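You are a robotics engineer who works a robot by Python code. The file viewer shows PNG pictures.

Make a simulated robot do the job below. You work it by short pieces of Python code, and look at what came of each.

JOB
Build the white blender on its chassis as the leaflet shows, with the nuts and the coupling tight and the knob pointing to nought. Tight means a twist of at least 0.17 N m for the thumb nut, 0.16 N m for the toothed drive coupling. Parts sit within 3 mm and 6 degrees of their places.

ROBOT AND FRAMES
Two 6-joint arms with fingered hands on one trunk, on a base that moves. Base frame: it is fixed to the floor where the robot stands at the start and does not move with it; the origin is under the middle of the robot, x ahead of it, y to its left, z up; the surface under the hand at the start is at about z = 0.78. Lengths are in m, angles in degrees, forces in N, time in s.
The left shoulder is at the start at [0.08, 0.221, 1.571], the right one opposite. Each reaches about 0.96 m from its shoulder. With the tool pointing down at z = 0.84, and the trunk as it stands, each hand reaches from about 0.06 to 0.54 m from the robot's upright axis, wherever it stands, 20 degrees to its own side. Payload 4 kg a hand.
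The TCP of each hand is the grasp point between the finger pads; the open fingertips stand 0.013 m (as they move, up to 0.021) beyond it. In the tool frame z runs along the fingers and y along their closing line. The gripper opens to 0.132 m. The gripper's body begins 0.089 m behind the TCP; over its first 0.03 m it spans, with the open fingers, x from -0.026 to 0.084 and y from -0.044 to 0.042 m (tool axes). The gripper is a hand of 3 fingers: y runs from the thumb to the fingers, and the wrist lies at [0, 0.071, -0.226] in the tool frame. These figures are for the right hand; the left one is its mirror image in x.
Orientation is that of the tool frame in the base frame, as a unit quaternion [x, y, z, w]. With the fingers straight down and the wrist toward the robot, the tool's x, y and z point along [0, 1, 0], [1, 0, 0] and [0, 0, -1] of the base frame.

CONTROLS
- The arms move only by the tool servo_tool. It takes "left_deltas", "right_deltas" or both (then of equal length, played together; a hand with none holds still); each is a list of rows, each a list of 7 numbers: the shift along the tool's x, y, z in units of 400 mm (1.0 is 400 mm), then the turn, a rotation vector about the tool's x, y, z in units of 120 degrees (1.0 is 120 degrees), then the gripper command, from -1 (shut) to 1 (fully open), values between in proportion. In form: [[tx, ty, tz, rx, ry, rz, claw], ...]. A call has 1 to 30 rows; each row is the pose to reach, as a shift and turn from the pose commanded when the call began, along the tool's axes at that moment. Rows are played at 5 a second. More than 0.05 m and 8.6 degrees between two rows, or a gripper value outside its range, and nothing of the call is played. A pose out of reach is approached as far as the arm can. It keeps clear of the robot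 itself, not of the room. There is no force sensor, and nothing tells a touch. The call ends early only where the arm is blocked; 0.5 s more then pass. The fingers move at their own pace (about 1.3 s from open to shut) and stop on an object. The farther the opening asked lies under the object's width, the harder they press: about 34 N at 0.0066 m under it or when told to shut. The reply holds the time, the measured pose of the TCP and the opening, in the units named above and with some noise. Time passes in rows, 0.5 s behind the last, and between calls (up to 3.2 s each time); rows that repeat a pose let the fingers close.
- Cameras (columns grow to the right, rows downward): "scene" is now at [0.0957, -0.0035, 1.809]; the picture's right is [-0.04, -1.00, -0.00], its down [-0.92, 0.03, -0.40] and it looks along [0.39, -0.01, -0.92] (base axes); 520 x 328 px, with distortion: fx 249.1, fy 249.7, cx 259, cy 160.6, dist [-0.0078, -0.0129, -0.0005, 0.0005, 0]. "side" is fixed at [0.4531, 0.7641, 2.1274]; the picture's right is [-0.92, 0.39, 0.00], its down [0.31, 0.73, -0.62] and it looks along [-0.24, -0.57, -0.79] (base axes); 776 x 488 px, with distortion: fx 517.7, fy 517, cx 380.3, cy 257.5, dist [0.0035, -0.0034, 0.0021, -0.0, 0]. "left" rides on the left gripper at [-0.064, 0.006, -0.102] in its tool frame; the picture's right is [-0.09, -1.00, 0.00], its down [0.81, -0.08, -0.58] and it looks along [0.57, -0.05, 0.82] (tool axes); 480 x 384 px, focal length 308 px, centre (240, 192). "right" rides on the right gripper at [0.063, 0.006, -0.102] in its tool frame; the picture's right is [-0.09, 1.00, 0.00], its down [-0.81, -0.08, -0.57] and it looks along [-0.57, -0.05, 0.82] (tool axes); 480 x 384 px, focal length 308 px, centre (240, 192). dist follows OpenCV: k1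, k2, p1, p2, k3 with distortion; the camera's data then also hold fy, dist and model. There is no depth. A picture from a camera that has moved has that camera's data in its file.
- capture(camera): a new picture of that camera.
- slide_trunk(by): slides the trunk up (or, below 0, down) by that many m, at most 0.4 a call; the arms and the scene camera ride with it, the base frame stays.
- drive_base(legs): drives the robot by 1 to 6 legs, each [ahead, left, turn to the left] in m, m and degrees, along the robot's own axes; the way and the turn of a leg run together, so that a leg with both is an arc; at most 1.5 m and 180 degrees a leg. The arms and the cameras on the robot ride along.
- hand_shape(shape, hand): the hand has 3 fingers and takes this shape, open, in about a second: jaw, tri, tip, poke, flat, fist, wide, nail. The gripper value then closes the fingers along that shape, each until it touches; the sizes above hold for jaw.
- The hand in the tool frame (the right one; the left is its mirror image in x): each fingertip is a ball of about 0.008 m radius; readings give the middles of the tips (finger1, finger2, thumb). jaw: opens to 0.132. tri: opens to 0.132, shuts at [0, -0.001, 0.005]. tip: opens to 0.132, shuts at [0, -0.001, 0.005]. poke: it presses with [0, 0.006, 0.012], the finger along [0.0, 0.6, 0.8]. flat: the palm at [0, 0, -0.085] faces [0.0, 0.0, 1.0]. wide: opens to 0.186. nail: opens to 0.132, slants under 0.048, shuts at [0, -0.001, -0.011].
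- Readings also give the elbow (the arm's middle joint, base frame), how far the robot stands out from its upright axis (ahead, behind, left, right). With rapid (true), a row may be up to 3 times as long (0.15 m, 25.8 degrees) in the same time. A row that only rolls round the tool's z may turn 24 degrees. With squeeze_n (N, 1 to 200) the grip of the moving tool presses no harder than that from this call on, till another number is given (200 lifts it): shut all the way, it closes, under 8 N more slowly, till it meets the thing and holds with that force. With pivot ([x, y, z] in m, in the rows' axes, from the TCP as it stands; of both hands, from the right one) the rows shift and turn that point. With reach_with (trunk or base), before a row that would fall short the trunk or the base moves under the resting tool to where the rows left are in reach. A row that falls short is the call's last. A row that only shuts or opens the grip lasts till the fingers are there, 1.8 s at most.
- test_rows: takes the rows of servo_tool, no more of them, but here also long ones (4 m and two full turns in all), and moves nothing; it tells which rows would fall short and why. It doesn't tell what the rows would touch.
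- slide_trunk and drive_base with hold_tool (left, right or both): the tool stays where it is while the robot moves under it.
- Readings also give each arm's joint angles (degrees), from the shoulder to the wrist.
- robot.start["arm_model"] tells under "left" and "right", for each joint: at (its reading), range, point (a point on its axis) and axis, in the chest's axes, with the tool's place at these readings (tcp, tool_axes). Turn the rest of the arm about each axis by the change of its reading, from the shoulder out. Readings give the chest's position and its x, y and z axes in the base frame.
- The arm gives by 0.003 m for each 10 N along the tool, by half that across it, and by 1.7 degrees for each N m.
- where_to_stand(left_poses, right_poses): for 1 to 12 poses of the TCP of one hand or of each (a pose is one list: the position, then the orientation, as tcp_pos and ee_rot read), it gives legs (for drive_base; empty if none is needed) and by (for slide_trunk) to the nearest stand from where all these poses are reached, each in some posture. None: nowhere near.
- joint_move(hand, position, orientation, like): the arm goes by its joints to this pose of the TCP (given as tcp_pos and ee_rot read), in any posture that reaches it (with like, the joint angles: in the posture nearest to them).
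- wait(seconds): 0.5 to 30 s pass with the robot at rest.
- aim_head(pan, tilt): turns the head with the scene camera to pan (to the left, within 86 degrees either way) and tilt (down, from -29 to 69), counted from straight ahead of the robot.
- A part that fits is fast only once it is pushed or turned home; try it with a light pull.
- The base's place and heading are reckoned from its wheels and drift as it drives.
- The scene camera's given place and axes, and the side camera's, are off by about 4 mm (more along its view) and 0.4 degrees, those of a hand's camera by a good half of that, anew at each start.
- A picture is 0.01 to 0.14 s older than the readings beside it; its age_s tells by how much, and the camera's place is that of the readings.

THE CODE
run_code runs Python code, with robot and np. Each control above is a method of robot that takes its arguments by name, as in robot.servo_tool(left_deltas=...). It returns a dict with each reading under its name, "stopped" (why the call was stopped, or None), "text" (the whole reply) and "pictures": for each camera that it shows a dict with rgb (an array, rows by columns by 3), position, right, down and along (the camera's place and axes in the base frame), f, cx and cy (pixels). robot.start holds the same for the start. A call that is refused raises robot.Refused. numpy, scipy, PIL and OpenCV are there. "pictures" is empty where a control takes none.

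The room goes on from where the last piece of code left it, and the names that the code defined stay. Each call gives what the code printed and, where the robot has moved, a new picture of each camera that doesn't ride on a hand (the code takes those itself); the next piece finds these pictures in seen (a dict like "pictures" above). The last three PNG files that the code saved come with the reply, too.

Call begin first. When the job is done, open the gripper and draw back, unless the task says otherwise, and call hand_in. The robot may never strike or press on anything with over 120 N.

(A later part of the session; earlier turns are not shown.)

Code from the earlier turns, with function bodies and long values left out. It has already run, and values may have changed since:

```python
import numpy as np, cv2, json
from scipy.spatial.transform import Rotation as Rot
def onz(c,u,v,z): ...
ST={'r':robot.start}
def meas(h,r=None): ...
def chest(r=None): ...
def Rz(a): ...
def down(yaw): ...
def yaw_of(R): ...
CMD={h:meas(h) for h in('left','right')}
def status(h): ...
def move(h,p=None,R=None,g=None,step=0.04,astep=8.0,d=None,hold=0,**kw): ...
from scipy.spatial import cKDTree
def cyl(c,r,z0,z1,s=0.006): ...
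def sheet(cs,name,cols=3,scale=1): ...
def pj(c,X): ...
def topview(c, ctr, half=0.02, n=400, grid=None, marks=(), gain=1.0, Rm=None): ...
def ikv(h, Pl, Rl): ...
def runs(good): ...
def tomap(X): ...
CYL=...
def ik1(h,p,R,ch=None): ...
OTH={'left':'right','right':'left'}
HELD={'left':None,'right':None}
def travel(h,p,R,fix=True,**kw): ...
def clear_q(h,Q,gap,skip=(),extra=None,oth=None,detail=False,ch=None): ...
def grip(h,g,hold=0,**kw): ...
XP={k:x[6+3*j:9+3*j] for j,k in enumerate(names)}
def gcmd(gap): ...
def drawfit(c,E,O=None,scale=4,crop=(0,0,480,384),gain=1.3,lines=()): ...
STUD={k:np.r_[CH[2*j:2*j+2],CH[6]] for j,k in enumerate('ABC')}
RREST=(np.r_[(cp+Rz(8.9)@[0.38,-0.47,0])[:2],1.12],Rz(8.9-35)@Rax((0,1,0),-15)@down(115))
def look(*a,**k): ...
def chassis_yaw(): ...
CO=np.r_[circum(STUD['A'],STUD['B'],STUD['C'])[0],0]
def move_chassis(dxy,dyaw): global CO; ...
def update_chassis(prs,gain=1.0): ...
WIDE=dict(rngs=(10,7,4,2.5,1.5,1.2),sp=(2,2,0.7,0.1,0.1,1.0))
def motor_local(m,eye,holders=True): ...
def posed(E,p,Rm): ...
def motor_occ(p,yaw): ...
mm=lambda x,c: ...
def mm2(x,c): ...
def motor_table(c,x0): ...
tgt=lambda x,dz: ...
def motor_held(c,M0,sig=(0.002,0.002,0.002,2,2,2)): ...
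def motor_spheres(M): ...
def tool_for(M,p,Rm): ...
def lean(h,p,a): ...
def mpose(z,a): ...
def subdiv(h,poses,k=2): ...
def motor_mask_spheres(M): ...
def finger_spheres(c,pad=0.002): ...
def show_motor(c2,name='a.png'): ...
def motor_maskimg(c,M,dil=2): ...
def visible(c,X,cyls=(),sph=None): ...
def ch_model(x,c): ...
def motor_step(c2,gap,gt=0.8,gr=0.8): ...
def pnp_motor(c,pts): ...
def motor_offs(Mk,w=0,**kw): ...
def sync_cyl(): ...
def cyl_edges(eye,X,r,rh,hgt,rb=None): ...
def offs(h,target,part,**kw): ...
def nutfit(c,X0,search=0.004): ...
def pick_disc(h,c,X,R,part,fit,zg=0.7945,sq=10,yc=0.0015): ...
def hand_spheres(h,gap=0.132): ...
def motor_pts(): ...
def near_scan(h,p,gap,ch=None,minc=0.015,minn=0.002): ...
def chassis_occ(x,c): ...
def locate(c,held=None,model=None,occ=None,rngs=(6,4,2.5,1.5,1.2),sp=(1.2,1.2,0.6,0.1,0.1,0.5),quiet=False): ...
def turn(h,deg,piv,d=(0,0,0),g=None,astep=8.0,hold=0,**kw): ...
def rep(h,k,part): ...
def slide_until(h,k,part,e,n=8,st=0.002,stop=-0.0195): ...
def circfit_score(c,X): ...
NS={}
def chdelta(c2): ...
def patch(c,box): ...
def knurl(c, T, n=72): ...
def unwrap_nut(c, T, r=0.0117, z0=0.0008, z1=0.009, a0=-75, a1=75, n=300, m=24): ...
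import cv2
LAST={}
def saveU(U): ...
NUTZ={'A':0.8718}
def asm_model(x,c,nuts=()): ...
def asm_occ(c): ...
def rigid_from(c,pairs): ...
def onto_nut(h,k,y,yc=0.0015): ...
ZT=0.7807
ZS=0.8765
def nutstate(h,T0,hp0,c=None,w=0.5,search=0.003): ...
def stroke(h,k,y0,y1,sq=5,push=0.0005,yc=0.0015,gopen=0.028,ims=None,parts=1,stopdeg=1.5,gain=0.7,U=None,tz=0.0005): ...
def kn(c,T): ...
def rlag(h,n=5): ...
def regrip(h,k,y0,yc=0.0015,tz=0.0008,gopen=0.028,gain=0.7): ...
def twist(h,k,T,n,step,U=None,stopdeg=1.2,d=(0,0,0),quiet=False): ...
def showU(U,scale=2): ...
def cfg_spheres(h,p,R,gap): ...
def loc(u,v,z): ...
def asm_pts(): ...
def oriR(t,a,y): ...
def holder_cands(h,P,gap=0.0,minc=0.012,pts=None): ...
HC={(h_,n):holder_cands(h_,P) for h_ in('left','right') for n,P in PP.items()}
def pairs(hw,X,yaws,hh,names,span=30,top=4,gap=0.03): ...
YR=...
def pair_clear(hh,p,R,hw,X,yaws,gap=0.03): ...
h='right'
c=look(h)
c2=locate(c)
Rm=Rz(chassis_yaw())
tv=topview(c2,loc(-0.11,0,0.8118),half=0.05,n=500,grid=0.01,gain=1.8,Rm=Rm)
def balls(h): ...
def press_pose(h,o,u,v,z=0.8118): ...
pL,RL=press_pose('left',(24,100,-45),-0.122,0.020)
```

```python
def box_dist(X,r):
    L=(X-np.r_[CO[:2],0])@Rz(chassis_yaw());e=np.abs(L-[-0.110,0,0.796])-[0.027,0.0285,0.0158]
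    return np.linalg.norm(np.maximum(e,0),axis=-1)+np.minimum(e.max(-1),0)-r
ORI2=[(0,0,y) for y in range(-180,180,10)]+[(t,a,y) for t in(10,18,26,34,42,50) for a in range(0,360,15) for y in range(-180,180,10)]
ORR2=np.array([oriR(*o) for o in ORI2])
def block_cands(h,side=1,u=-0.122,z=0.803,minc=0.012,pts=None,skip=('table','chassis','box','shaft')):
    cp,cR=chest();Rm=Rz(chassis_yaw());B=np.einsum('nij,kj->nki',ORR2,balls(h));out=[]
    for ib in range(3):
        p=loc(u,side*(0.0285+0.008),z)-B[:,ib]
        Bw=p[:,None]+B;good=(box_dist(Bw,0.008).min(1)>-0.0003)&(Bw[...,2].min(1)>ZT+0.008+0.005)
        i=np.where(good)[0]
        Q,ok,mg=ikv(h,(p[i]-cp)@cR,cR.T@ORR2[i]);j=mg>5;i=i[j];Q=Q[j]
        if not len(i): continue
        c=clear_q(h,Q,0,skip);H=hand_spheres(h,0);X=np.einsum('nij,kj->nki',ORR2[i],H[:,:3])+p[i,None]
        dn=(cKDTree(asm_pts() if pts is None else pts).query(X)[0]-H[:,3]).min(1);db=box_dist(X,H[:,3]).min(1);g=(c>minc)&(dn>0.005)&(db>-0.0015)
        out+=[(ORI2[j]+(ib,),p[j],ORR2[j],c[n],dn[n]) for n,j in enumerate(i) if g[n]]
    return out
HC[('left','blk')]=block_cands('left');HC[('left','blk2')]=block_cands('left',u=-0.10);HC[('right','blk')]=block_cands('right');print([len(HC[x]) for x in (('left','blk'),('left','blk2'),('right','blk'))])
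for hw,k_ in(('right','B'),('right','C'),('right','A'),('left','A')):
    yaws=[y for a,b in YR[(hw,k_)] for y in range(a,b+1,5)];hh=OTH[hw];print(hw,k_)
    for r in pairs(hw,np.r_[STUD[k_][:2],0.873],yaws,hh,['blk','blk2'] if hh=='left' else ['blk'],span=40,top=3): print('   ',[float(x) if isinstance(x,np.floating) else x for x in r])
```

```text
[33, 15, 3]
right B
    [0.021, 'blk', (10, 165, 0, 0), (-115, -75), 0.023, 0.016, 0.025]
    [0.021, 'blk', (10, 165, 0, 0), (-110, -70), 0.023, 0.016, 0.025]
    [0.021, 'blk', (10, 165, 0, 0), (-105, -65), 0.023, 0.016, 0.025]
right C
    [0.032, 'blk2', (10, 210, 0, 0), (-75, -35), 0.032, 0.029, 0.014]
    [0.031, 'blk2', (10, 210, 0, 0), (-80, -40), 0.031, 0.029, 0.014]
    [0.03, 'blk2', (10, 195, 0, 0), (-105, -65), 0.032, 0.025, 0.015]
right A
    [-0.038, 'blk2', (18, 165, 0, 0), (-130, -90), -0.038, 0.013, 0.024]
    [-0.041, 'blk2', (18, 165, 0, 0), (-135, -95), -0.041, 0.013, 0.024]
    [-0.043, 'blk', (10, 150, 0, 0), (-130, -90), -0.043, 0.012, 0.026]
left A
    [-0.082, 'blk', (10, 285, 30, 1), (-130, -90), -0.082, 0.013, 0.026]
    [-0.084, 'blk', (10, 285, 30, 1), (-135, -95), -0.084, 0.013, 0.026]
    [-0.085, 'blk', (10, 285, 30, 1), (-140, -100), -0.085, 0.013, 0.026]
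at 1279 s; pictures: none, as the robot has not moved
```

```python
def block_pose(h,o,u=-0.122,z=0.803,off=0.0,side=1):
    R=oriR(*o[:3]);return loc(u,side*(0.0285+0.008+off),z)-R@balls(h)[o[3]],R
oL=(10,165,0,0)
pL,RL=block_pose('left',oL,off=0.004)
for dz in(0,0.02,0.05,0.08,0.11):
    q,m=ik1('left',pL+[0,0,dz],RL);print(dz,round(m),clear_q('left',q[None],0,('table','box'),detail=True),np.round(q))
print(np.round(((pL+balls('left')@RL.T-np.r_[CO[:2],0])@Rz(chassis_yaw()))*1000,1))
travel('right',*RREST,fix=False,iters=2500)
grip('left',-1,squeeze_n=20)
travel('left',pL+[0,0,0.05],RL,fix=False,iters=2500)
c=look('left');c2=locate(c,**WIDE);print(chdelta(c2),c2['tp']-pL)
sheet([drawfit(c2,asm_model(c2['moff'],c2),c2['O'],2)],'a.png',cols=1)
```

```text
0 20 (0.012, 'fixed', (0, 15)) [-51.   3.   0.  70.  22. -95.  39.]
0.02 17 (0.012, 'fixed', (0, 15)) [-51.   1.   0.  75.  22. -98.  40.]
0.05 12 (0.014, 'fixed', (0, 14)) [ -51.   -0.    0.   82.   22. -103.   43.]
0.08 7 (0.023, 'fixed', (0, 13)) [ -51.   -1.    0.   88.   23. -108.   45.]
0.11 2 (0.026, 'fixed', (0, 27)) [ -51.   -2.    0.   94.   24. -113.   47.]
[[-122.    40.5  803. ]
 [-124.6   64.3  801.9]
 [-140.1   50.5  800.6]]
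plan right: 12 rows, clear (0.025, 'fixed', (10, 18)) goal q [  28.   -5.    0.  129.  -39.  -93. -117.] max tilt 15
plan left: 25 rows, clear (0.021, 'fixed', (159, 14)) goal q [ -51.   -0.    0.   82.   22. -103.   43.] max tilt 49
[n 62 mad 0.13 d [ 0.1 -0.7 -0.7] 0.5 m [0. 0. 0.]](array([-0.0007, -0.0005]), np.float64(-0.5222456660897599)) [-0.0041  0.002   0.0464]
at 1292 s; pictures: scene, side, a.png
```

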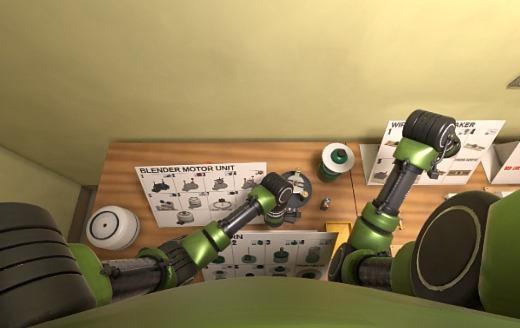

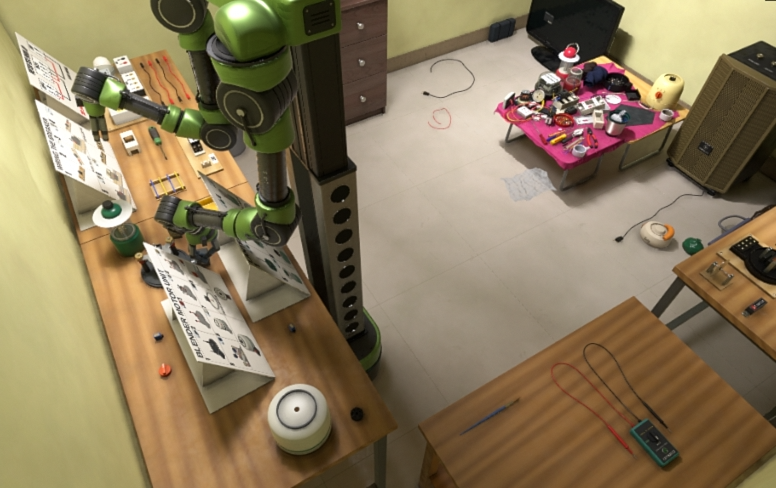

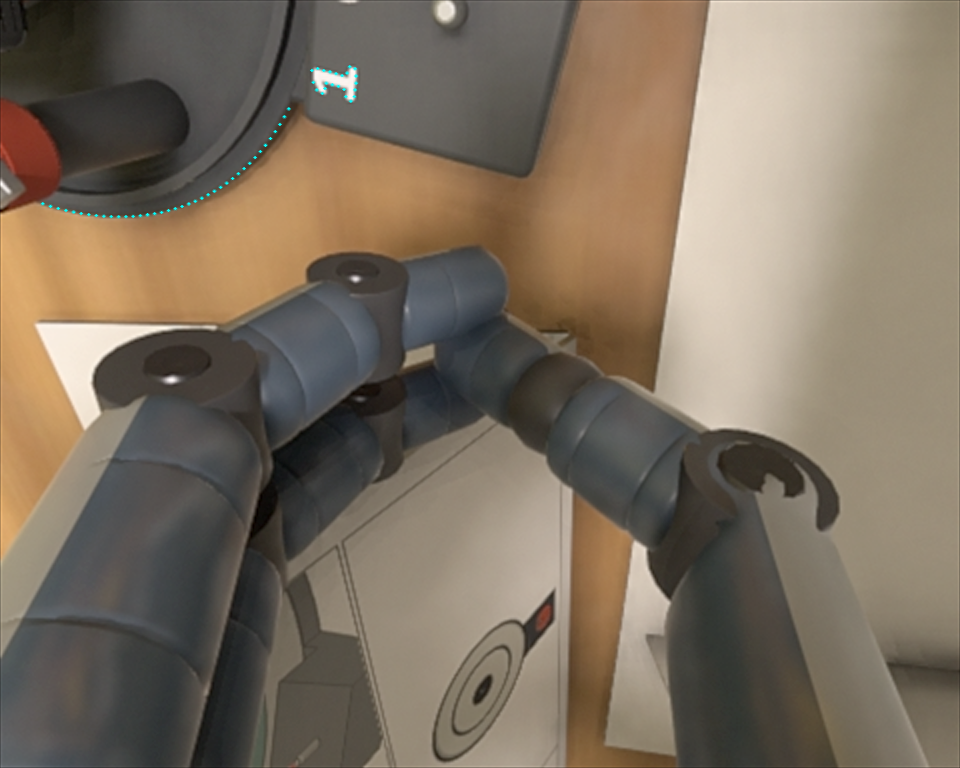

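```python
def tolocal(X): return (np.array(X)-np.r_[CO[:2],0])@Rz(chassis_yaw())
print(c['tips'])
for uv in [(19,161),(108,162),(285,166)]: print(uv,np.round(tolocal(onz(c2,*uv,0.781))*1000,1))
for uv in [(153,59),(264,88)]: print('box',uv,np.round(tolocal(onz(c2,*uv,0.8118))*1000,1))
print(np.round(tolocal(c2['tp']+c['tips']@c2['tR'].T)*1000,1))
print(np.round(tolocal(pL+c['tips']@RL.T)*1000,1))
```

```text
[[-0.0123  0.002   0.0034]
 [ 0.0115  0.0016  0.0035]
 [ 0.0006 -0.0019  0.0015]]
(19, 161) [ 22.4 130.4 781. ]
(108, 162) [-45.3 110.  781. ]
(285, 166) [-160.9   76.7  781. ]
box (153, 59) [-84.4  28.3 811.8]
box (264, 88) [-136.9   27.5  811.8]
[[-132.3   41.1  850.1]
 [-135.4   64.6  848.7]
 [-137.9   53.5  850.6]]
[[-128.1   39.6  803.6]
 [-131.    63.2  802.3]
 [-133.6   52.   804.2]]
at 1292 s; pictures: none, as the robot has not moved
```

```python
h='left'
pL=pL+Rz(chassis_yaw())@[0.006,0.001,0]
move(h,d=np.r_[(pL-c2['tp'])[:2]*0.8,-0.025],step=0.01,verbose=False)
c=look(h);c2=locate(c,**WIDE);print(np.round(tolocal(c2['tp']+c['tips']@c2['tR'].T)*1000,1).tolist())
move(h,d=np.r_[(pL-c2['tp'])[:2]*0.7,pL[2]-c2['tp'][2]],step=0.006,verbose=False)
c=look(h);c2=locate(c,**WIDE);print(np.round(tolocal(c2['tp']+c['tips']@c2['tR'].T)*1000,1).tolist())
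im0=c['rgb']
for i in range(4):
    move(h,d=Rz(chassis_yaw()+3*i)@[0,-0.0062,0],step=0.002,verbose=False)
c=look(h);status(h)
sheet([im0,c['rgb']],'a.png',cols=2)
```

```text
[n 61 mad 0.16 d [-0.3 -0.4 -0.5] 0.4 m [0. 0. 0.]][[-123.3, 40.6, 827.0], [-126.3, 64.1, 825.7], [-128.8, 53.0, 827.6]]
[n 49 mad 0.21 d [-0.4 -1.  -0.3] 0.3 m [0. 0. 0.]][[-122.0, 40.1, 803.5], [-125.0, 63.7, 802.1], [-127.6, 52.6, 804.1]]
at 1300 s; pictures: scene, side, a.png
```

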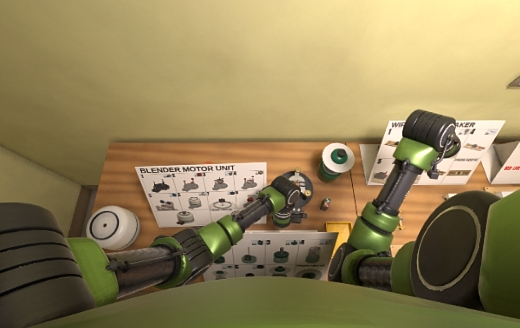

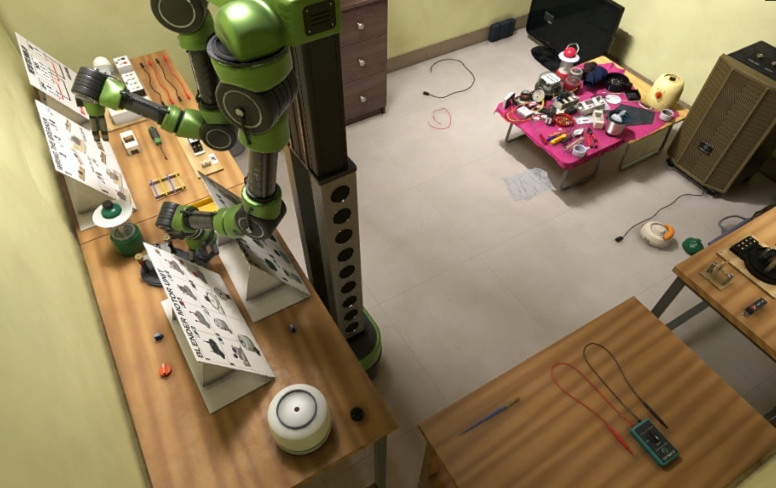

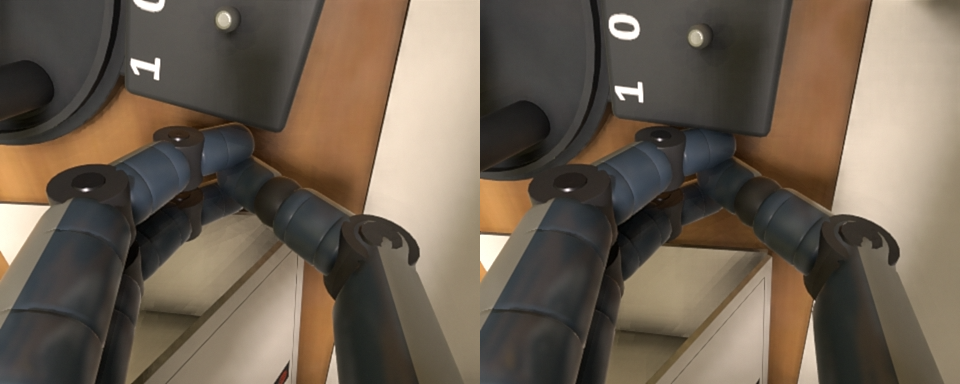

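```python
d_,th=rigid_from(c,[(loc(-0.0844,0.0283,0.8118),(132,116)),(loc(-0.1369,0.0275,0.8118),(289,136)),(np.r_[XP['K'][:2],0.8204],(216,38))]);print(d_,th)
move_chassis(d_,th);c2=locate(c,rngs=(14,10,7,4,2.5,1.5),sp=(2,2,0.7,0.1,0.1,1.5));update_chassis([(c,c2)]);CYL['shaft']=(tuple(tomap(CO)[:2]),)+CYL['shaft'][1:]
c2=locate(c);print(np.round(tolocal(c2['tp']+c['tips']@c2['tR'].T)*1000,1).tolist())
pL,RL=meas('left')
for k_,ys in(('B',[-110,-100,-90,-80,-70,-60,-50]),('C',[-130,-110,-90,-70,-50,-35])):
    print(k_,runs(near_scan('right',np.r_[STUD[k_][:2],0.873],0.03)),pair_clear('left',pL,RL,'right',np.r_[STUD[k_][:2],0.873],ys),pair_clear('left',pL,RL,'right',np.r_[STUD[k_][:2],0.92],ys))
sheet([drawfit(c2,asm_model(c2['moff'],c2),c2['O'],1)],'a.png',cols=1)
```

```text
res [[0.6, -0.3], [-1.1, 0.1], [0.5, 0.2]]
[ 0.0011 -0.0044] 7.894061208730452
chassis [ 0.6882 -0.4281] yaw 1.52
[n 59 mad 0.25 d [-0.1 -0.4  0.4] 0.7 m [0. 0. 0.]]shift mm [[-0.5, -1.1]] yaw [-0.72]
chassis [ 0.6877 -0.4291] yaw 0.80
[n 53 mad 0.24 d [-0.   0.   0.3] 0.0 m [0. 0. 0.]][[-119.9, 36.4, 803.0], [-118.3, 60.1, 802.8], [-122.3, 49.4, 804.3]]
B [(-110, -45), (85, 175)] [(-110, 15), (-100, 15), (-90, 15), (-80, 14), (-70, 14), (-60, 14), (-50, 14)] [(-110, 7), (-100, 7), (-90, 7), (-80, 7), (-70, 7), (-60, 5), (-50, 5)]
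C [(-145, -35), (70, 150), (-180, -180)] [(-130, 29), (-110, 43), (-90, 51), (-70, 54), (-50, 53), (-35, 52)] [(-130, 41), (-110, 48), (-90, 48), (-70, 48), (-50, 48), (-35, 44)]
at 1300 s; pictures: a.png
```

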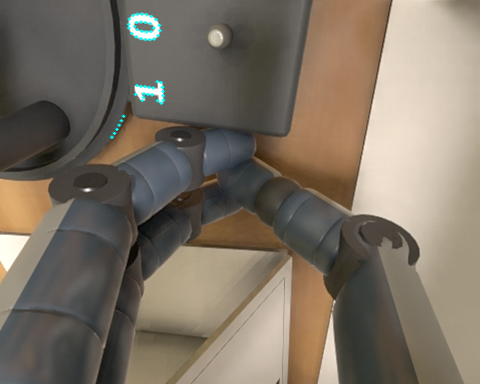

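```python
tipL=c['tips'][0];P0=CMD['left'][0]+CMD['left'][1]@tipL;res=[]
for t in(10,14,18,22,26):
  for a in range(90,200,10):
    for y in(-20,-10,0,10,20):
        R=oriR(t,a,y);p=P0-R@tipL;q,m=ik1('left',p,R)
        if m<5: continue
        cl=clear_q('left',q[None],0,('table','box','chassis','shaft'))[0]
        if cl<0.012: continue
        H=hand_spheres('left',0);X=H[:,:3]@R.T+p;db=box_dist(X[2:],H[2:,3]).min();low=(p+c['tips']@R.T)[:,2].min()-0.008-ZT
        pc=min(x[1] for z in(0.873,0.90) for x in pair_clear('left',p,R,'right',np.r_[STUD['B'][:2],z],[-100,-60]))/1000
        res.append((round(min(cl,pc),3),(t,a,y),round(cl,3),pc,round(db,4),round(low,3),round(m)))
res.sort(reverse=True)
for r in res[:6]: print([float(x) if isinstance(x,np.floating) else x for x in r])
```

```text
[0.019, (18, 130, -20), 0.019, 0.027, 0.0073, 0.013, 22]
[0.019, (14, 160, 0), 0.019, 0.019, 0.0081, 0.014, 25]
[0.019, (14, 140, 0), 0.019, 0.026, 0.0081, 0.013, 24]
[0.018, (14, 150, 0), 0.018, 0.025, 0.0081, 0.014, 25]
[0.018, (14, 140, -10), 0.022, 0.018, 0.007, 0.014, 21]
[0.018, (10, 160, 10), 0.023, 0.018, 0.0065, 0.014, 25]
at 1300 s; pictures: none, as the robot has not moved
```

```python
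RL=oriR(14,140,0);move('left',P0-RL@tipL,RL,astep=3,verbose=False)
c=look('left');c2=locate(c,**WIDE);print(np.round(tolocal(c2['tp']+c['tips']@c2['tR'].T)*1000,1).tolist())
h='right';k='B';R=down(-60)
travel(h,np.r_[STUD[k][:2],0.915]-R[:,1]*0.0015,R,fix=False,iters=3000,minc=0.018)
c=look(h);c2=locate(c,**WIDE);print(chdelta(c2))
sheet([drawfit(c2,asm_model(c2['moff'],c2),c2['O'],2)],'a.png',cols=1)
```

```text
[n 53 mad 0.31 d [ 0.6 -0.7 -0.3] 0.0 m [0. 0. 0.]][[-119.6, 36.0, 803.3], [-117.7, 59.5, 800.6], [-121.7, 48.4, 804.1]]
plan right: 27 rows, clear (0.012, 'arm', (184, 24)) goal q [   8.  -12.    0.  103.   36. -109.   67.] max tilt 53
[n 231 mad 0.21 d [-1.4 -1.9  0.6] -0.6 m [-0.8 -0.1 -0.5]](array([0.001 , 0.0022]), np.float64(0.6379379582256737))
at 1309 s; pictures: scene, side, a.png
```

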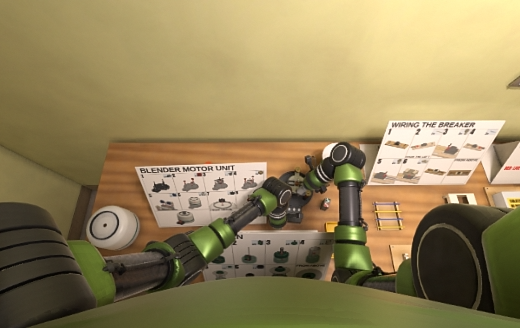

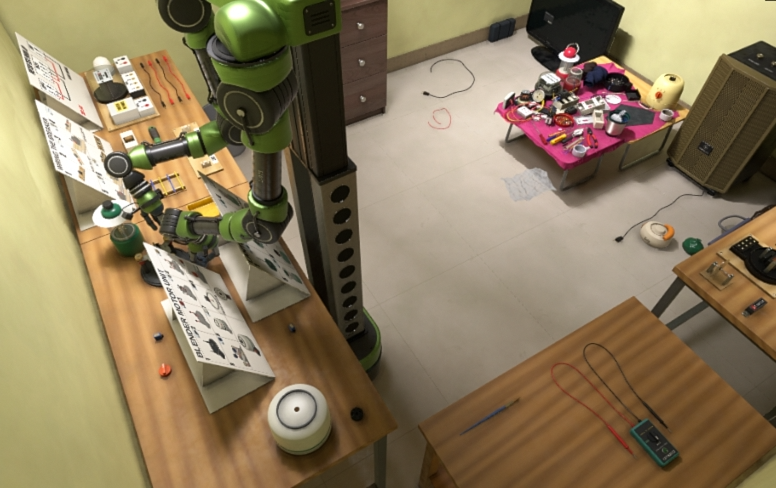

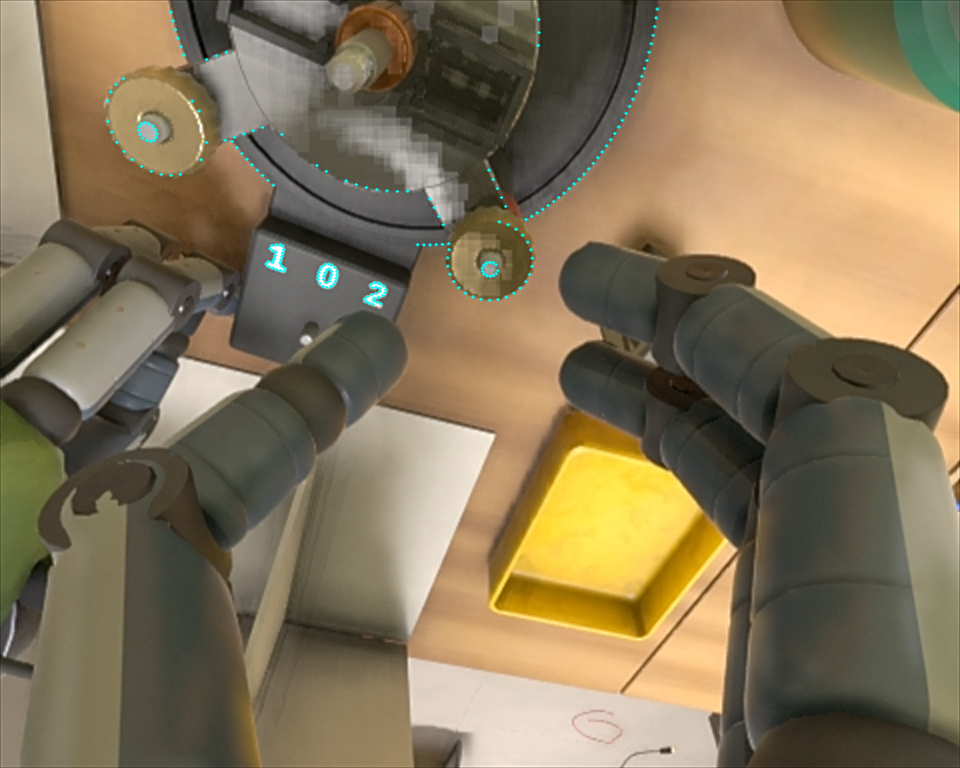

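```python
update_chassis([(c,c2)]);CYL['shaft']=(tuple(tomap(CO)[:2]),)+CYL['shaft'][1:]
NS[k]['hp']=0.0042;NUTZ[k]=ZS-0.0042
onto_nut(h,k,-60)
T,hp=regrip(h,k,-54,tz=0.0003);grip(h,-1,hold=1,squeeze_n=25);U=[]
L=twist(h,k,T,9,-5,U,stopdeg=2);showU(U,3)
```

```text
shift mm [[1.0, 2.2]] yaw [0.64]
chassis [ 0.6887 -0.4269] yaw 1.44
onto [ 0.  -0.4 12.3] 205
onto [ 1.1 -0.3  6.5] 191
yaw -59 lag 0.32 cam -0.04 dp [-0.7  0.4  2.3] T [0.2 1.9 0.5] tip 4.6 gap 0.0144 ch [-0.5 -0.6] 0.3 n181
yaw -64 lag 0.71 cam 0.26 dp [-0.7  0.4  2.4] T [0.2 1.5 0.5] tip 4.5 gap 0.0144 ch [-1.  -0.1] 0.2 n163
yaw -69 lag 0.79 cam 0.22 dp [-0.8  0.3  2.3] T [ 0.9  2.  -0.4] tip 4.5 gap 0.0145 ch [-0.4 -1. ] 0.3 n135
yaw -74 lag 0.68 cam 0.43 dp [-0.7  0.3  2.3] T [0.6 1.5 0.3] tip 4.6 gap 0.0148 ch [-0.8 -0.8] 0.1 n132
yaw -79 lag 0.48 cam 0.02 dp [-0.6  0.4  2.2] T [ 1.4  2.1 -1.5] tip 4.4 gap 0.0148 ch [-0.3 -0.3] 0.3 n97
yaw -84 lag 0.65 cam 0.26 dp [-0.5  0.8  0.1] T [ 1.2  2.1 -1.1] tip 4.7 gap 0.0148 ch [-0.8  0.1] 0.4 n119
yaw -89 lag 0.37 cam -0.19 dp [0.8 0.6 1.4] T [ 0.9  2.2 -0.8] tip 4.6 gap 0.0131 ch [ 0.7 -0.6] 0.6 n121
yaw -94 lag 0.33 cam -0.27 dp [0.6 0.2 0.9] T [ 0.5  2.5 -1.1] tip 4.5 gap 0.013 ch [-0.  -1.3] 0.6 n139
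yaw -99 lag 0.40 cam -0.05 dp [1.3 0.5 0.8] T [-0.3  2.6 -0.6] tip 4.6 gap 0.0122 ch [ 0.3 -2.2] 0.5 n125
mean lag [0.53 0.07]
at 1336 s; pictures: scene, side, u.png
```

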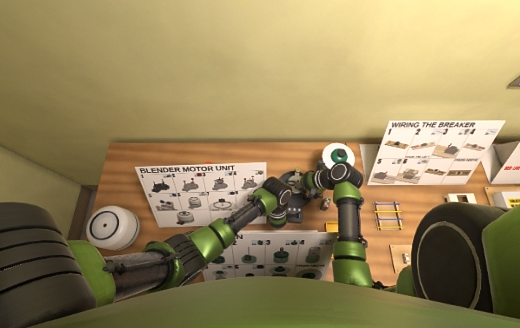

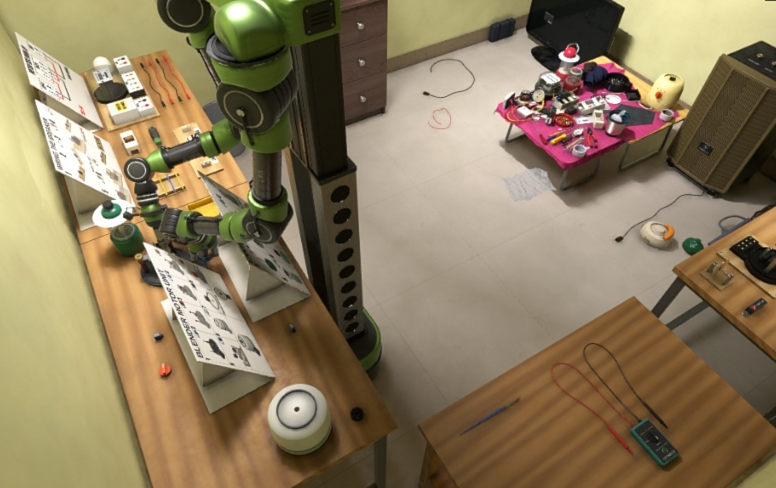

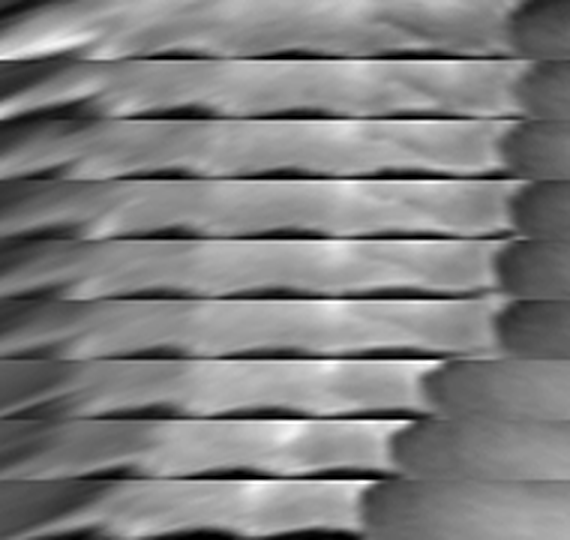

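```python
NS[k]['hp']=0.0045;NUTZ[k]=ZS-0.0045
T,hp=regrip(h,k,-54,tz=0.0005);print('open');L0=twist(h,k,T,7,-5,quiet=True,stopdeg=3);print(np.round(L0,2).T)
T,hp=regrip(h,k,-54,tz=0.0003);grip(h,-1,hold=1,squeeze_n=30);U=[]
L=twist(h,k,T,7,-5,U,stopdeg=2);showU(U,3)
```

```text
open
mean lag [ 0.24 -0.36]
[[ 0.21  0.24  0.32  0.21  0.14  0.31  0.26]
 [-0.41 -0.3  -0.31 -0.29 -0.24 -0.45 -0.54]]
yaw -59 lag 0.32 cam -0.33 dp [1.8 2.  1.8] T [ 0.3  1.6 -1. ] tip 4.3 gap 0.016 ch [ 0.8 -0.5] 0.5 n170
yaw -64 lag 0.35 cam -0.26 dp [2.3 3.  2.2] T [-1.   1.3 -0.3] tip 4.5 gap 0.0155 ch [-0.  -1.2] 0.5 n144
yaw -69 lag 0.43 cam 0.53 dp [1.  2.6 2.6] T [-1.1  1.2 -0.4] tip 4.3 gap 0.0157 ch [-0.8 -1.2] -0.3 n135
yaw -74 lag 0.68 cam 0.72 dp [0.9 2.3 2.6] T [-1.   0.9 -0. ] tip 4.5 gap 0.0157 ch [-0.  -1.1] -0.3 n114
yaw -79 lag 0.59 cam 0.69 dp [0.8 2.1 2.8] T [-0.7  0.8 -0.2] tip 4.3 gap 0.0154 ch [-0.7 -0.7] -0.2 n109
yaw -84 lag 0.54 cam 0.81 dp [0.6 1.9 2.7] T [-0.4  0.8 -0.3] tip 4.5 gap 0.0154 ch [-0.4 -1.6] -0.4 n107
yaw -89 lag 0.72 cam 1.23 dp [-0.4  0.5  2.6] T [-0.4  1.2 -0.6] tip 4.5 gap 0.0154 ch [-1.4 -2.1] -0.5 n125
mean lag [0.52 0.48]
at 1398 s; pictures: scene, side, u.png
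```

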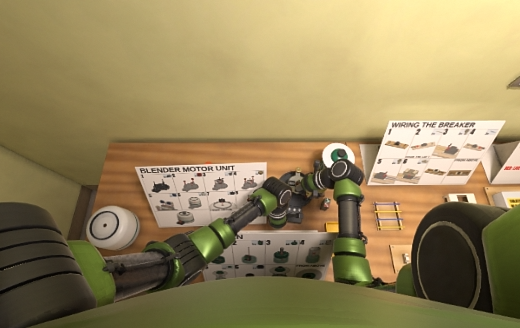

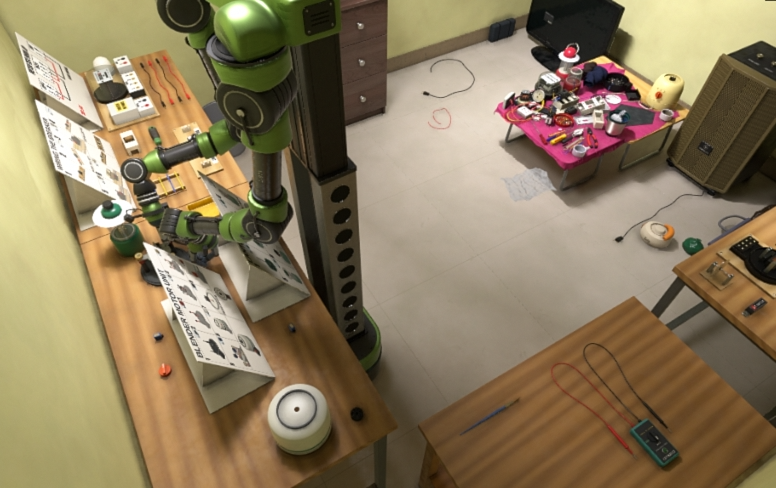

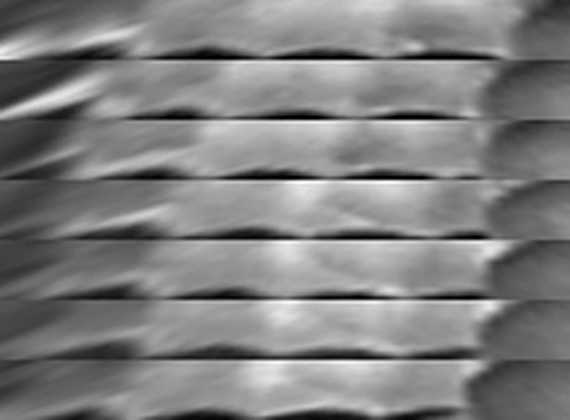

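```python
T,hp=regrip(h,k,-54,tz=0.0003);grip(h,-1,hold=1,squeeze_n=200);U=[]
L=twist(h,k,T,8,-5,U,stopdeg=2);showU(U,3)
```

```text
yaw -59 lag 0.58 cam 0.75 dp [-1.1  1.2  1.5] T [ 1.   2.  -1.2] tip 4.8 gap 0.0142 ch [-0.8 -2.7] -0.3 n179
yaw -64 lag 0.35 cam 0.69 dp [-0.9  1.4  1.7] T [ 0.6  1.9 -0.6] tip 4.6 gap 0.0142 ch [-1.2 -2.8] -0.3 n167
yaw -69 lag 0.79 cam -2.87 dp [0.6 0.3 1.4] T [ 0.7  2.  -0.7] tip 4.6 gap 0.0142 ch [-0.   3.2] 3.5 n90
chassis moves
mean lag [ 0.57 -0.47]
at 1415 s; pictures: scene, side, u.png
```

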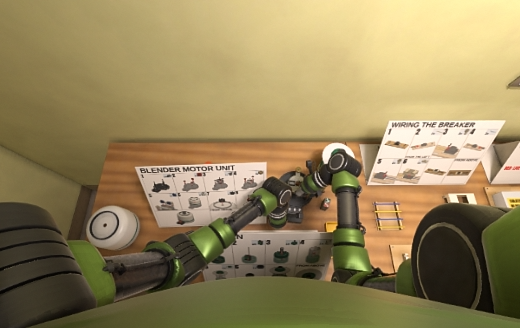

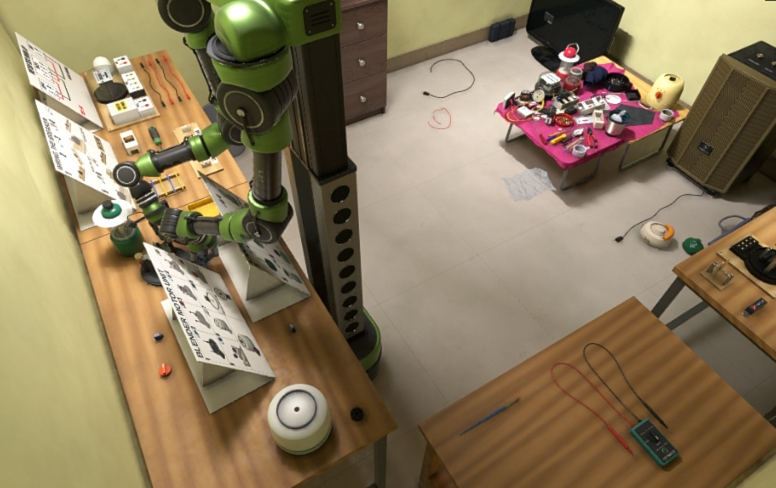

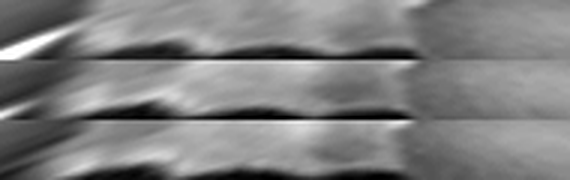

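```python
cl=look('left');cl2=locate(cl,**WIDE);print(chdelta(cl2))
c=look(h);c2=locate(c,(T,0.0117,0.014),**WIDE);print(chdelta(c2))
sheet([drawfit(cl2,asm_model(cl2['moff'],cl2),cl2['O'],1),drawfit(c2,asm_model(c2['moff'],c2),c2['O'],1)],'a.png',cols=2)
```

```text
[n 29 mad 0.23 d [-0.5  1.  -0.3] 0.8 m [0. 0. 0.]](array([-0.0002, -0.0027]), np.float64(-0.7751646752688405))
[n 144 mad 0.19 d [ 0.2  3.  -0.2] 0.3 m [-0.8 -0.1 -0.5]](array([ 0.0001, -0.0032]), np.float64(-0.31403524779990577))
at 1421 s; pictures: scene, side, a.png
```

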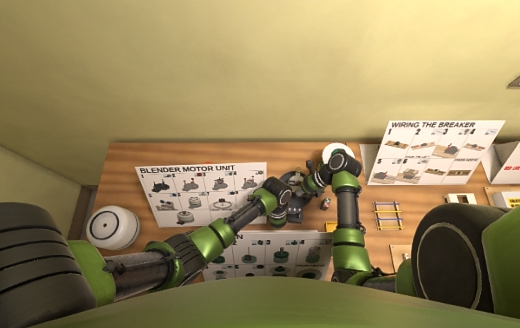

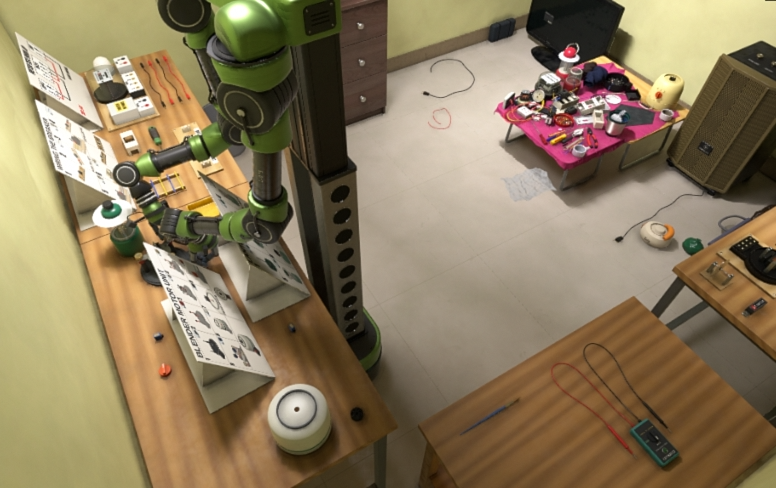

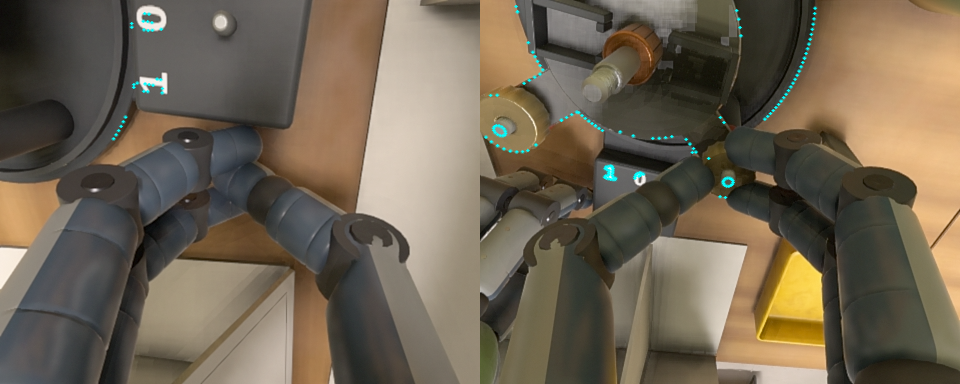

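```python
update_chassis([(c,c2)]);CYL['shaft']=(tuple(tomap(CO)[:2]),)+CYL['shaft'][1:]
def twist(h,k,T,n,step,U=None,stopdeg=1.2,d=(0,0,0),quiet=False):
    S=NS[k];T2=T;out=[]
    for j in range(n):
        turn(h,step,np.r_[T[:2],0],d=d if j==0 else (0,0,0));p,R=meas(h);m=np.r_[np.degrees(Rot.from_matrix(R@CMD[h][1].T).as_rotvec()),(p-CMD[h][0])*1000]
        T2,hp2,c,im2=nutstate(h,T2,S['hp'],w=0)
        if U is not None: U.append(kn(c,T2))
        c2=locate(c,(T2,0.0117,0.014),quiet=True,**WIDE);dd,dy=chdelta(c2);LAST['c2']=c2
        lc=np.degrees(Rot.from_matrix(c2['tR']@CMD[h][1].T).as_rotvec()[2]);out.append((m[2],lc))
        if not quiet: print(f"yaw {yaw_of(CMD[h][1]):.0f} lag {m[2]:.2f} cam {lc:.2f} dp {np.round(m[3:],1)} T {np.round(T2*1000,1)} tip {hp2*1000:.1f} gap {ST['r'][h+'_finger_gap']} ch {np.round(dd*1000,1)} {dy:.1f} n{c2['O'][2].sum()}")
        if abs(dy)>stopdeg or np.linalg.norm(dd)>0.0045: print('chassis moves');break
    print('mean lag',np.round(np.mean(out,0),2));return out
L=twist(h,k,T,6,-5,U,stopdeg=2.5);showU(U,3)
```

```text
shift mm [[0.1, -3.2]] yaw [-0.31]
chassis [ 0.6887 -0.4301] yaw 1.12
yaw -74 lag 0.55 cam 0.58 dp [0.8 0.4 1.4] T [ 0.5  1.9 -0.5] tip 4.5 gap 0.0139 ch [ 0.1 -0.2] -0.0 n128
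yaw -79 lag 0.59 cam 0.61 dp [0.6 1.5 2.7] T [ 0.5  1.9 -0.5] tip 4.5 gap 0.0138 ch [-0.7  0.8] -0.1 n107
yaw -84 lag 0.54 cam 0.54 dp [0.7 1.6 2.8] T [ 0.7  1.8 -0.6] tip 4.6 gap 0.0137 ch [-0.2  0.5] -0.0 n102
yaw -89 lag 0.72 cam 0.68 dp [0.8 1.6 2.8] T [0.2 2.4 0.2] tip 4.6 gap 0.0137 ch [ 0.2 -0.5] -0.0 n103
yaw -94 lag 0.68 cam 0.31 dp [0.5 1.6 2.1] T [ 0.6  2.2 -0.3] tip 4.7 gap 0.0137 ch [-0.   1.1] 0.4 n118
yaw -99 lag 0.74 cam 1.52 dp [0.  1.8 2.1] T [ 0.8  2.3 -0.6] tip 4.6 gap 0.0137 ch [0.4 0. ] -0.8 n122
mean lag [0.64 0.71]
at 1438 s; pictures: scene, side, u.png
```

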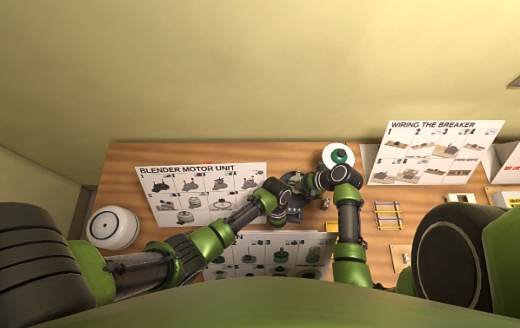

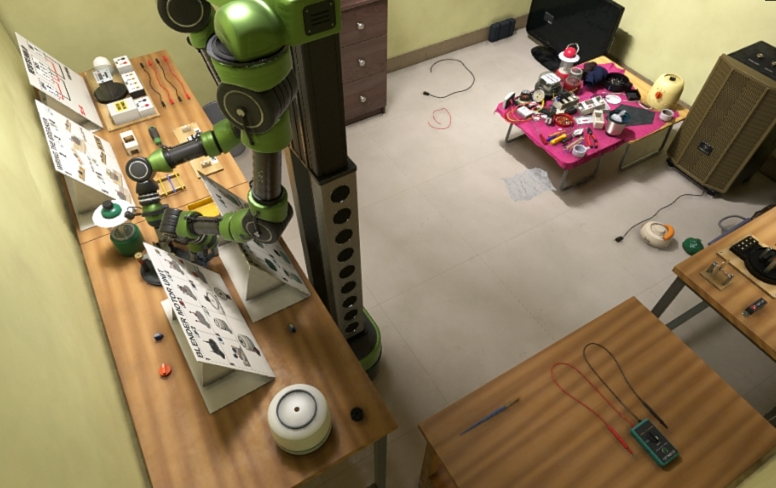

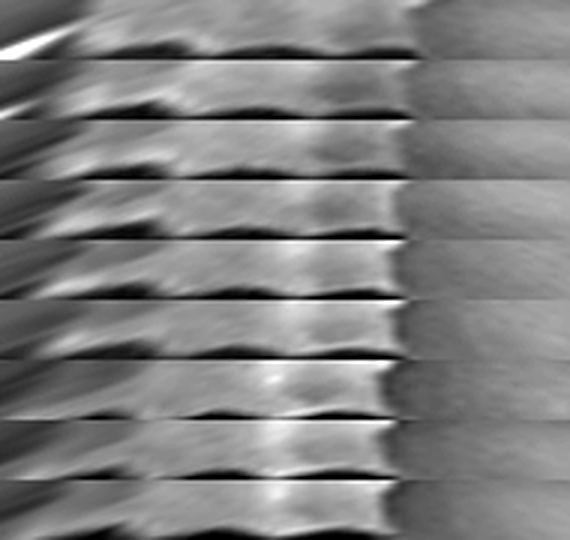

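```python
T,hp=regrip(h,k,-54,tz=0.0006);print('tip',hp);grip(h,-1,hold=1,squeeze_n=200);U=[]
L=twist(h,k,T,9,-5,U,stopdeg=2.5);showU(U,3)
```

```text
tip 0.0045999999999999965
yaw -59 lag 0.47 cam 1.27 dp [0.  0.1 2.6] T [ 0.8  2.3 -0.1] tip 4.6 gap 0.0153 ch [-0.8 -1. ] -0.8 n177
yaw -64 lag 0.60 cam 2.18 dp [-0.6  0.3  2.8] T [0.1 2.5 0.3] tip 4.6 gap 0.0148 ch [-0.7 -1.1] -1.6 n166
yaw -69 lag 0.20 cam 1.68 dp [1.  0.5 0.7] T [-0.7  2.5 -0.5] tip 4.6 gap 0.0148 ch [-0.8 -1.2] -1.6 n138
yaw -74 lag 0.44 cam 2.63 dp [0.7 0.5 1.7] T [-1.5  1.8 -0.4] tip 4.4 gap 0.0151 ch [-1.6 -2.8] -2.2 n121
yaw -79 lag 0.36 cam 2.95 dp [0.3 0.6 1.8] T [-1.9  2.3 -0.4] tip 4.6 gap 0.0148 ch [-2.  -2.8] -2.6 n115
chassis moves
mean lag [0.41 2.14]
at 1462 s; pictures: scene, side, u.png
```

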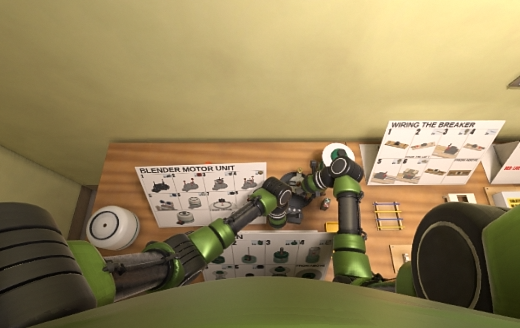

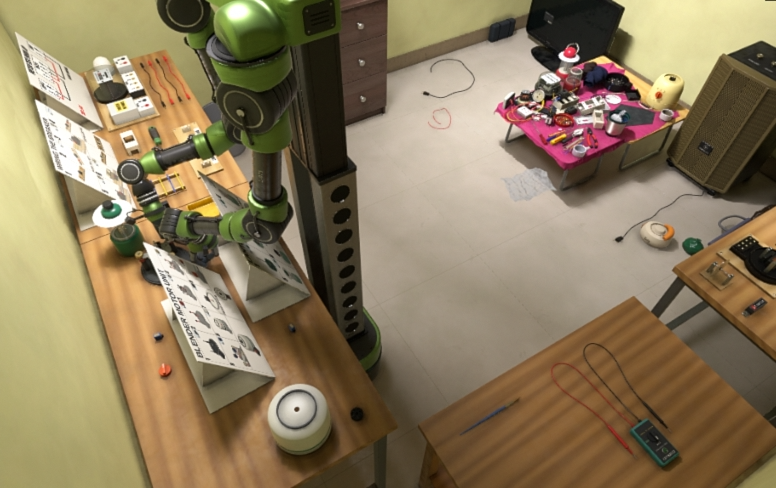

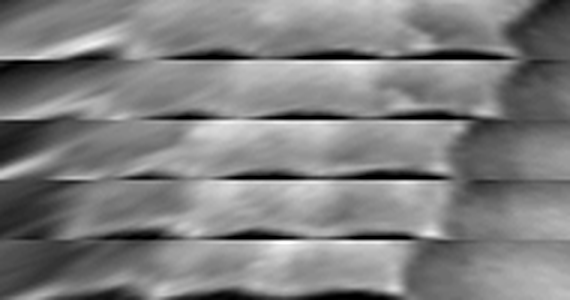

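```python
import scipy.ndimage as ndi
def tablemask(c):
    a=cv2.GaussianBlur(c['rgb'].astype(np.float32),(0,0),1.5);r,g,b=a[...,0],a[...,1],a[...,2]
    m=((r-b)>0.30*r)&(r>g*1.08)&(r>70)          # wood and the yellow tray
    m|=(a.min(2)>140)&((r-b)<0.25*r)&(r>=b)          # pale leaflet feet
    v,u=np.mgrid[0:384,0:480];D=c['along']+(u[...,None]+.5-c['cx'])/c['f']*c['right']+(v[...,None]+.5-c['cy'])/c['f']*c['down']
    t=(ZT-c['position'][2])/np.minimum(D[...,2],-1e-3);X=c['position']+t[...,None]*D
    m=ndi.binary_closing(m,iterations=3)
    for z in(0.79,0.83,0.86,0.88):
        Xz=c['position']+((z-c['position'][2])/np.minimum(D[...,2],-1e-3))[...,None]*D;m&=np.linalg.norm(Xz[...,:2]-CO[:2],axis=-1)>(0.085 if z<0.8 else 0.072)
    m&=(t<0.42)&(X[...,0]>0.36)&(X[...,0]<0.9)
    return ndi.binary_erosion(m,iterations=5),X
def relpose(a,b):
    # small rigid motion of the camera from picture a to b, by the table plane; returns rotation (deg) and shift (mm) about the TCP
    ma,X=tablemask(a);mb,_=tablemask(b);m=ma&mb;P=X[m]
    def hp(c):
        g=np.log(c['rgb'].astype(np.float32).mean(2)+10);return cv2.GaussianBlur(g,(0,0),1.2)-cv2.GaussianBlur(g,(0,0),4)
    A,B=hp(a),hp(b);gx=cv2.Sobel(B,cv2.CV_32F,1,0,ksize=3)/8;gy=cv2.Sobel(B,cv2.CV_32F,0,1,ksize=3)/8;IA=A[m];x=np.zeros(6)
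    def uv(x):
        Q=(P-a['tp']-x[3:]*1e-3)@Rot.from_rotvec(np.radians(x[:3])).as_matrix()+a['tp'];return pj(a,Q)-0.5
    for it in range(12):
        w=uv(x);s=lambda I:ndi.map_coordinates(I,[w[:,1],w[:,0]],order=1,mode='nearest');r=s(B)-IA;G=np.stack([s(gx),s(gy)],1)
        J=np.stack([((uv(x+np.eye(6)[i]*0.01)-w)/0.01*G).sum(1) for i in range(6)],1);sg=1.5*np.median(np.abs(r));W=1/(1+(r/(3*sg))**2)
        Hs=(J*W[:,None]).T@J/sg**2/20;pr=np.diag(1/np.array([0.15,0.15,2,2,2,1.5])**2);x=x-np.linalg.solve(Hs+pr,(J*W[:,None]).T@r/sg**2/20+pr@x)
    return x,np.sqrt(np.diag(np.linalg.inv(Hs+pr))),m
def springback(h,gopen=0.028):
    a=look(h,w=0);grip(h,gcmd(gopen));b=look(h,w=0.5);x,sd,m=relpose(a,b)
    print('spring back rot',np.round(x[:3],3),'+-%.3f'%sd[2],'shift',np.round(x[3:],2),'=> twist %.3f N m'%(-x[2]/1.7),'px',m.sum());return a,b,m,x
a,b,m,x=springback(h)
ov=b['rgb'].copy();ov[m]=(ov[m]*0.6+np.array([0,100,0])).astype(np.uint8)
sheet([a['rgb'],ov],'a.png',cols=2)
```

```text
spring back rot [-0.001 -0.104 -0.244] +-0.008 shift [-0.6   0.69  0.46] => twist 0.143 N m px 28562
at 1467 s; pictures: scene, side, a.png
```

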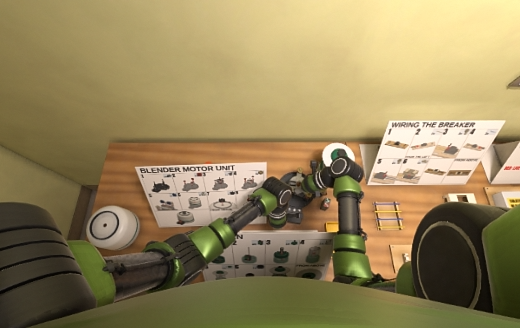

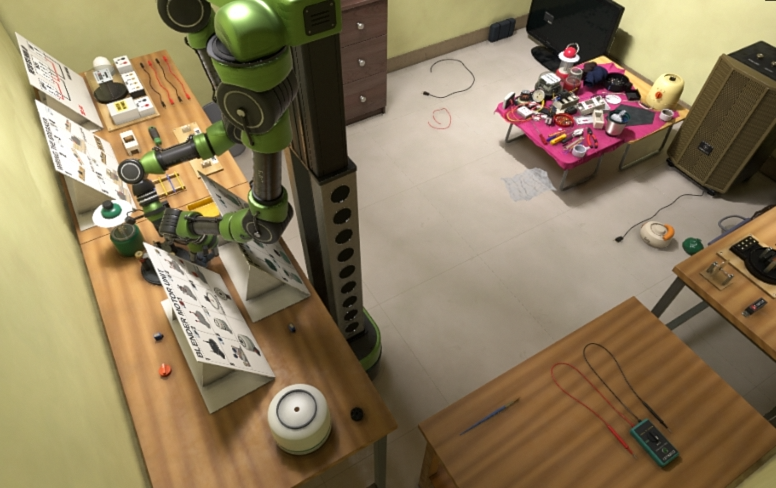

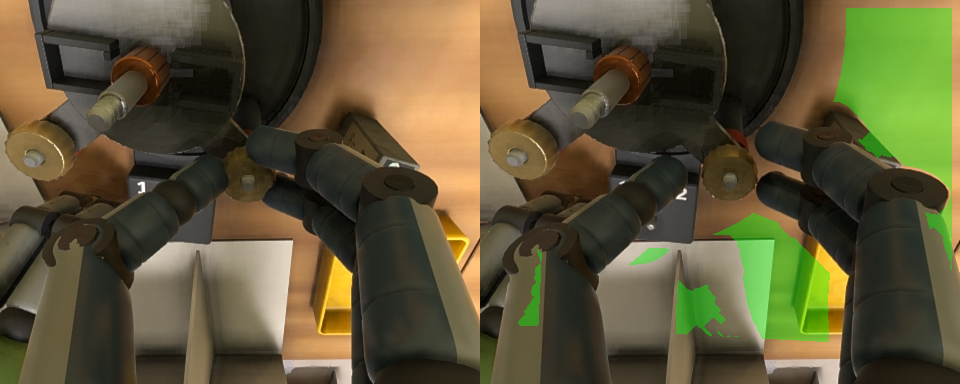

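```python
def reloc(h,T=None,n=2):
    for i in range(n):
        c=look(h,w=0);c2=locate(c,(T,0.0117,0.014) if T is not None else None,rngs=(14,10,7,4,2.5,1.5,1.2),sp=(2.5,2.5,0.7,0.1,0.1,1.5));update_chassis([(c,c2)])
    CYL['shaft']=(tuple(tomap(CO)[:2]),)+CYL['shaft'][1:];return c,c2
T,hp=regrip(h,k,-54,tz=-0.0003);reloc(h,T,1);print('tip',hp)
grip(h,-1,hold=1,squeeze_n=200);U=[]
L=twist(h,k,T,7,-5,U,stopdeg=3);showU(U,3)
a,b,m,x=springback(h)
```

```text
[n 95 mad 0.28 d [ 2.1 -1.3  0.9] -0.9 m [-0.5 -0.4  0.4]]shift mm [[-2.8, 2.0]] yaw [0.9]
chassis [ 0.6859 -0.4281] yaw 2.02
tip 0.0042999999999999965
yaw -59 lag 0.21 cam -0.12 dp [0.3 0.9 1.9] T [ 1.1  2.3 -1. ] tip 4.7 gap 0.0144 ch [0.2 0.9] 0.4 n108
yaw -64 lag 0.82 cam 4.24 dp [0.3 1.3 1.8] T [ 0.8  2.7 -1.1] tip 4.5 gap 0.0145 ch [-0.3 -4.5] -3.5 n169
chassis moves
mean lag [0.52 2.06]
spring back rot [ 0.028  0.071 -0.493] +-0.006 shift [ 0.57 -0.46  0.31] => twist 0.290 N m px 31708
at 1487 s; pictures: scene, side, u.png
```

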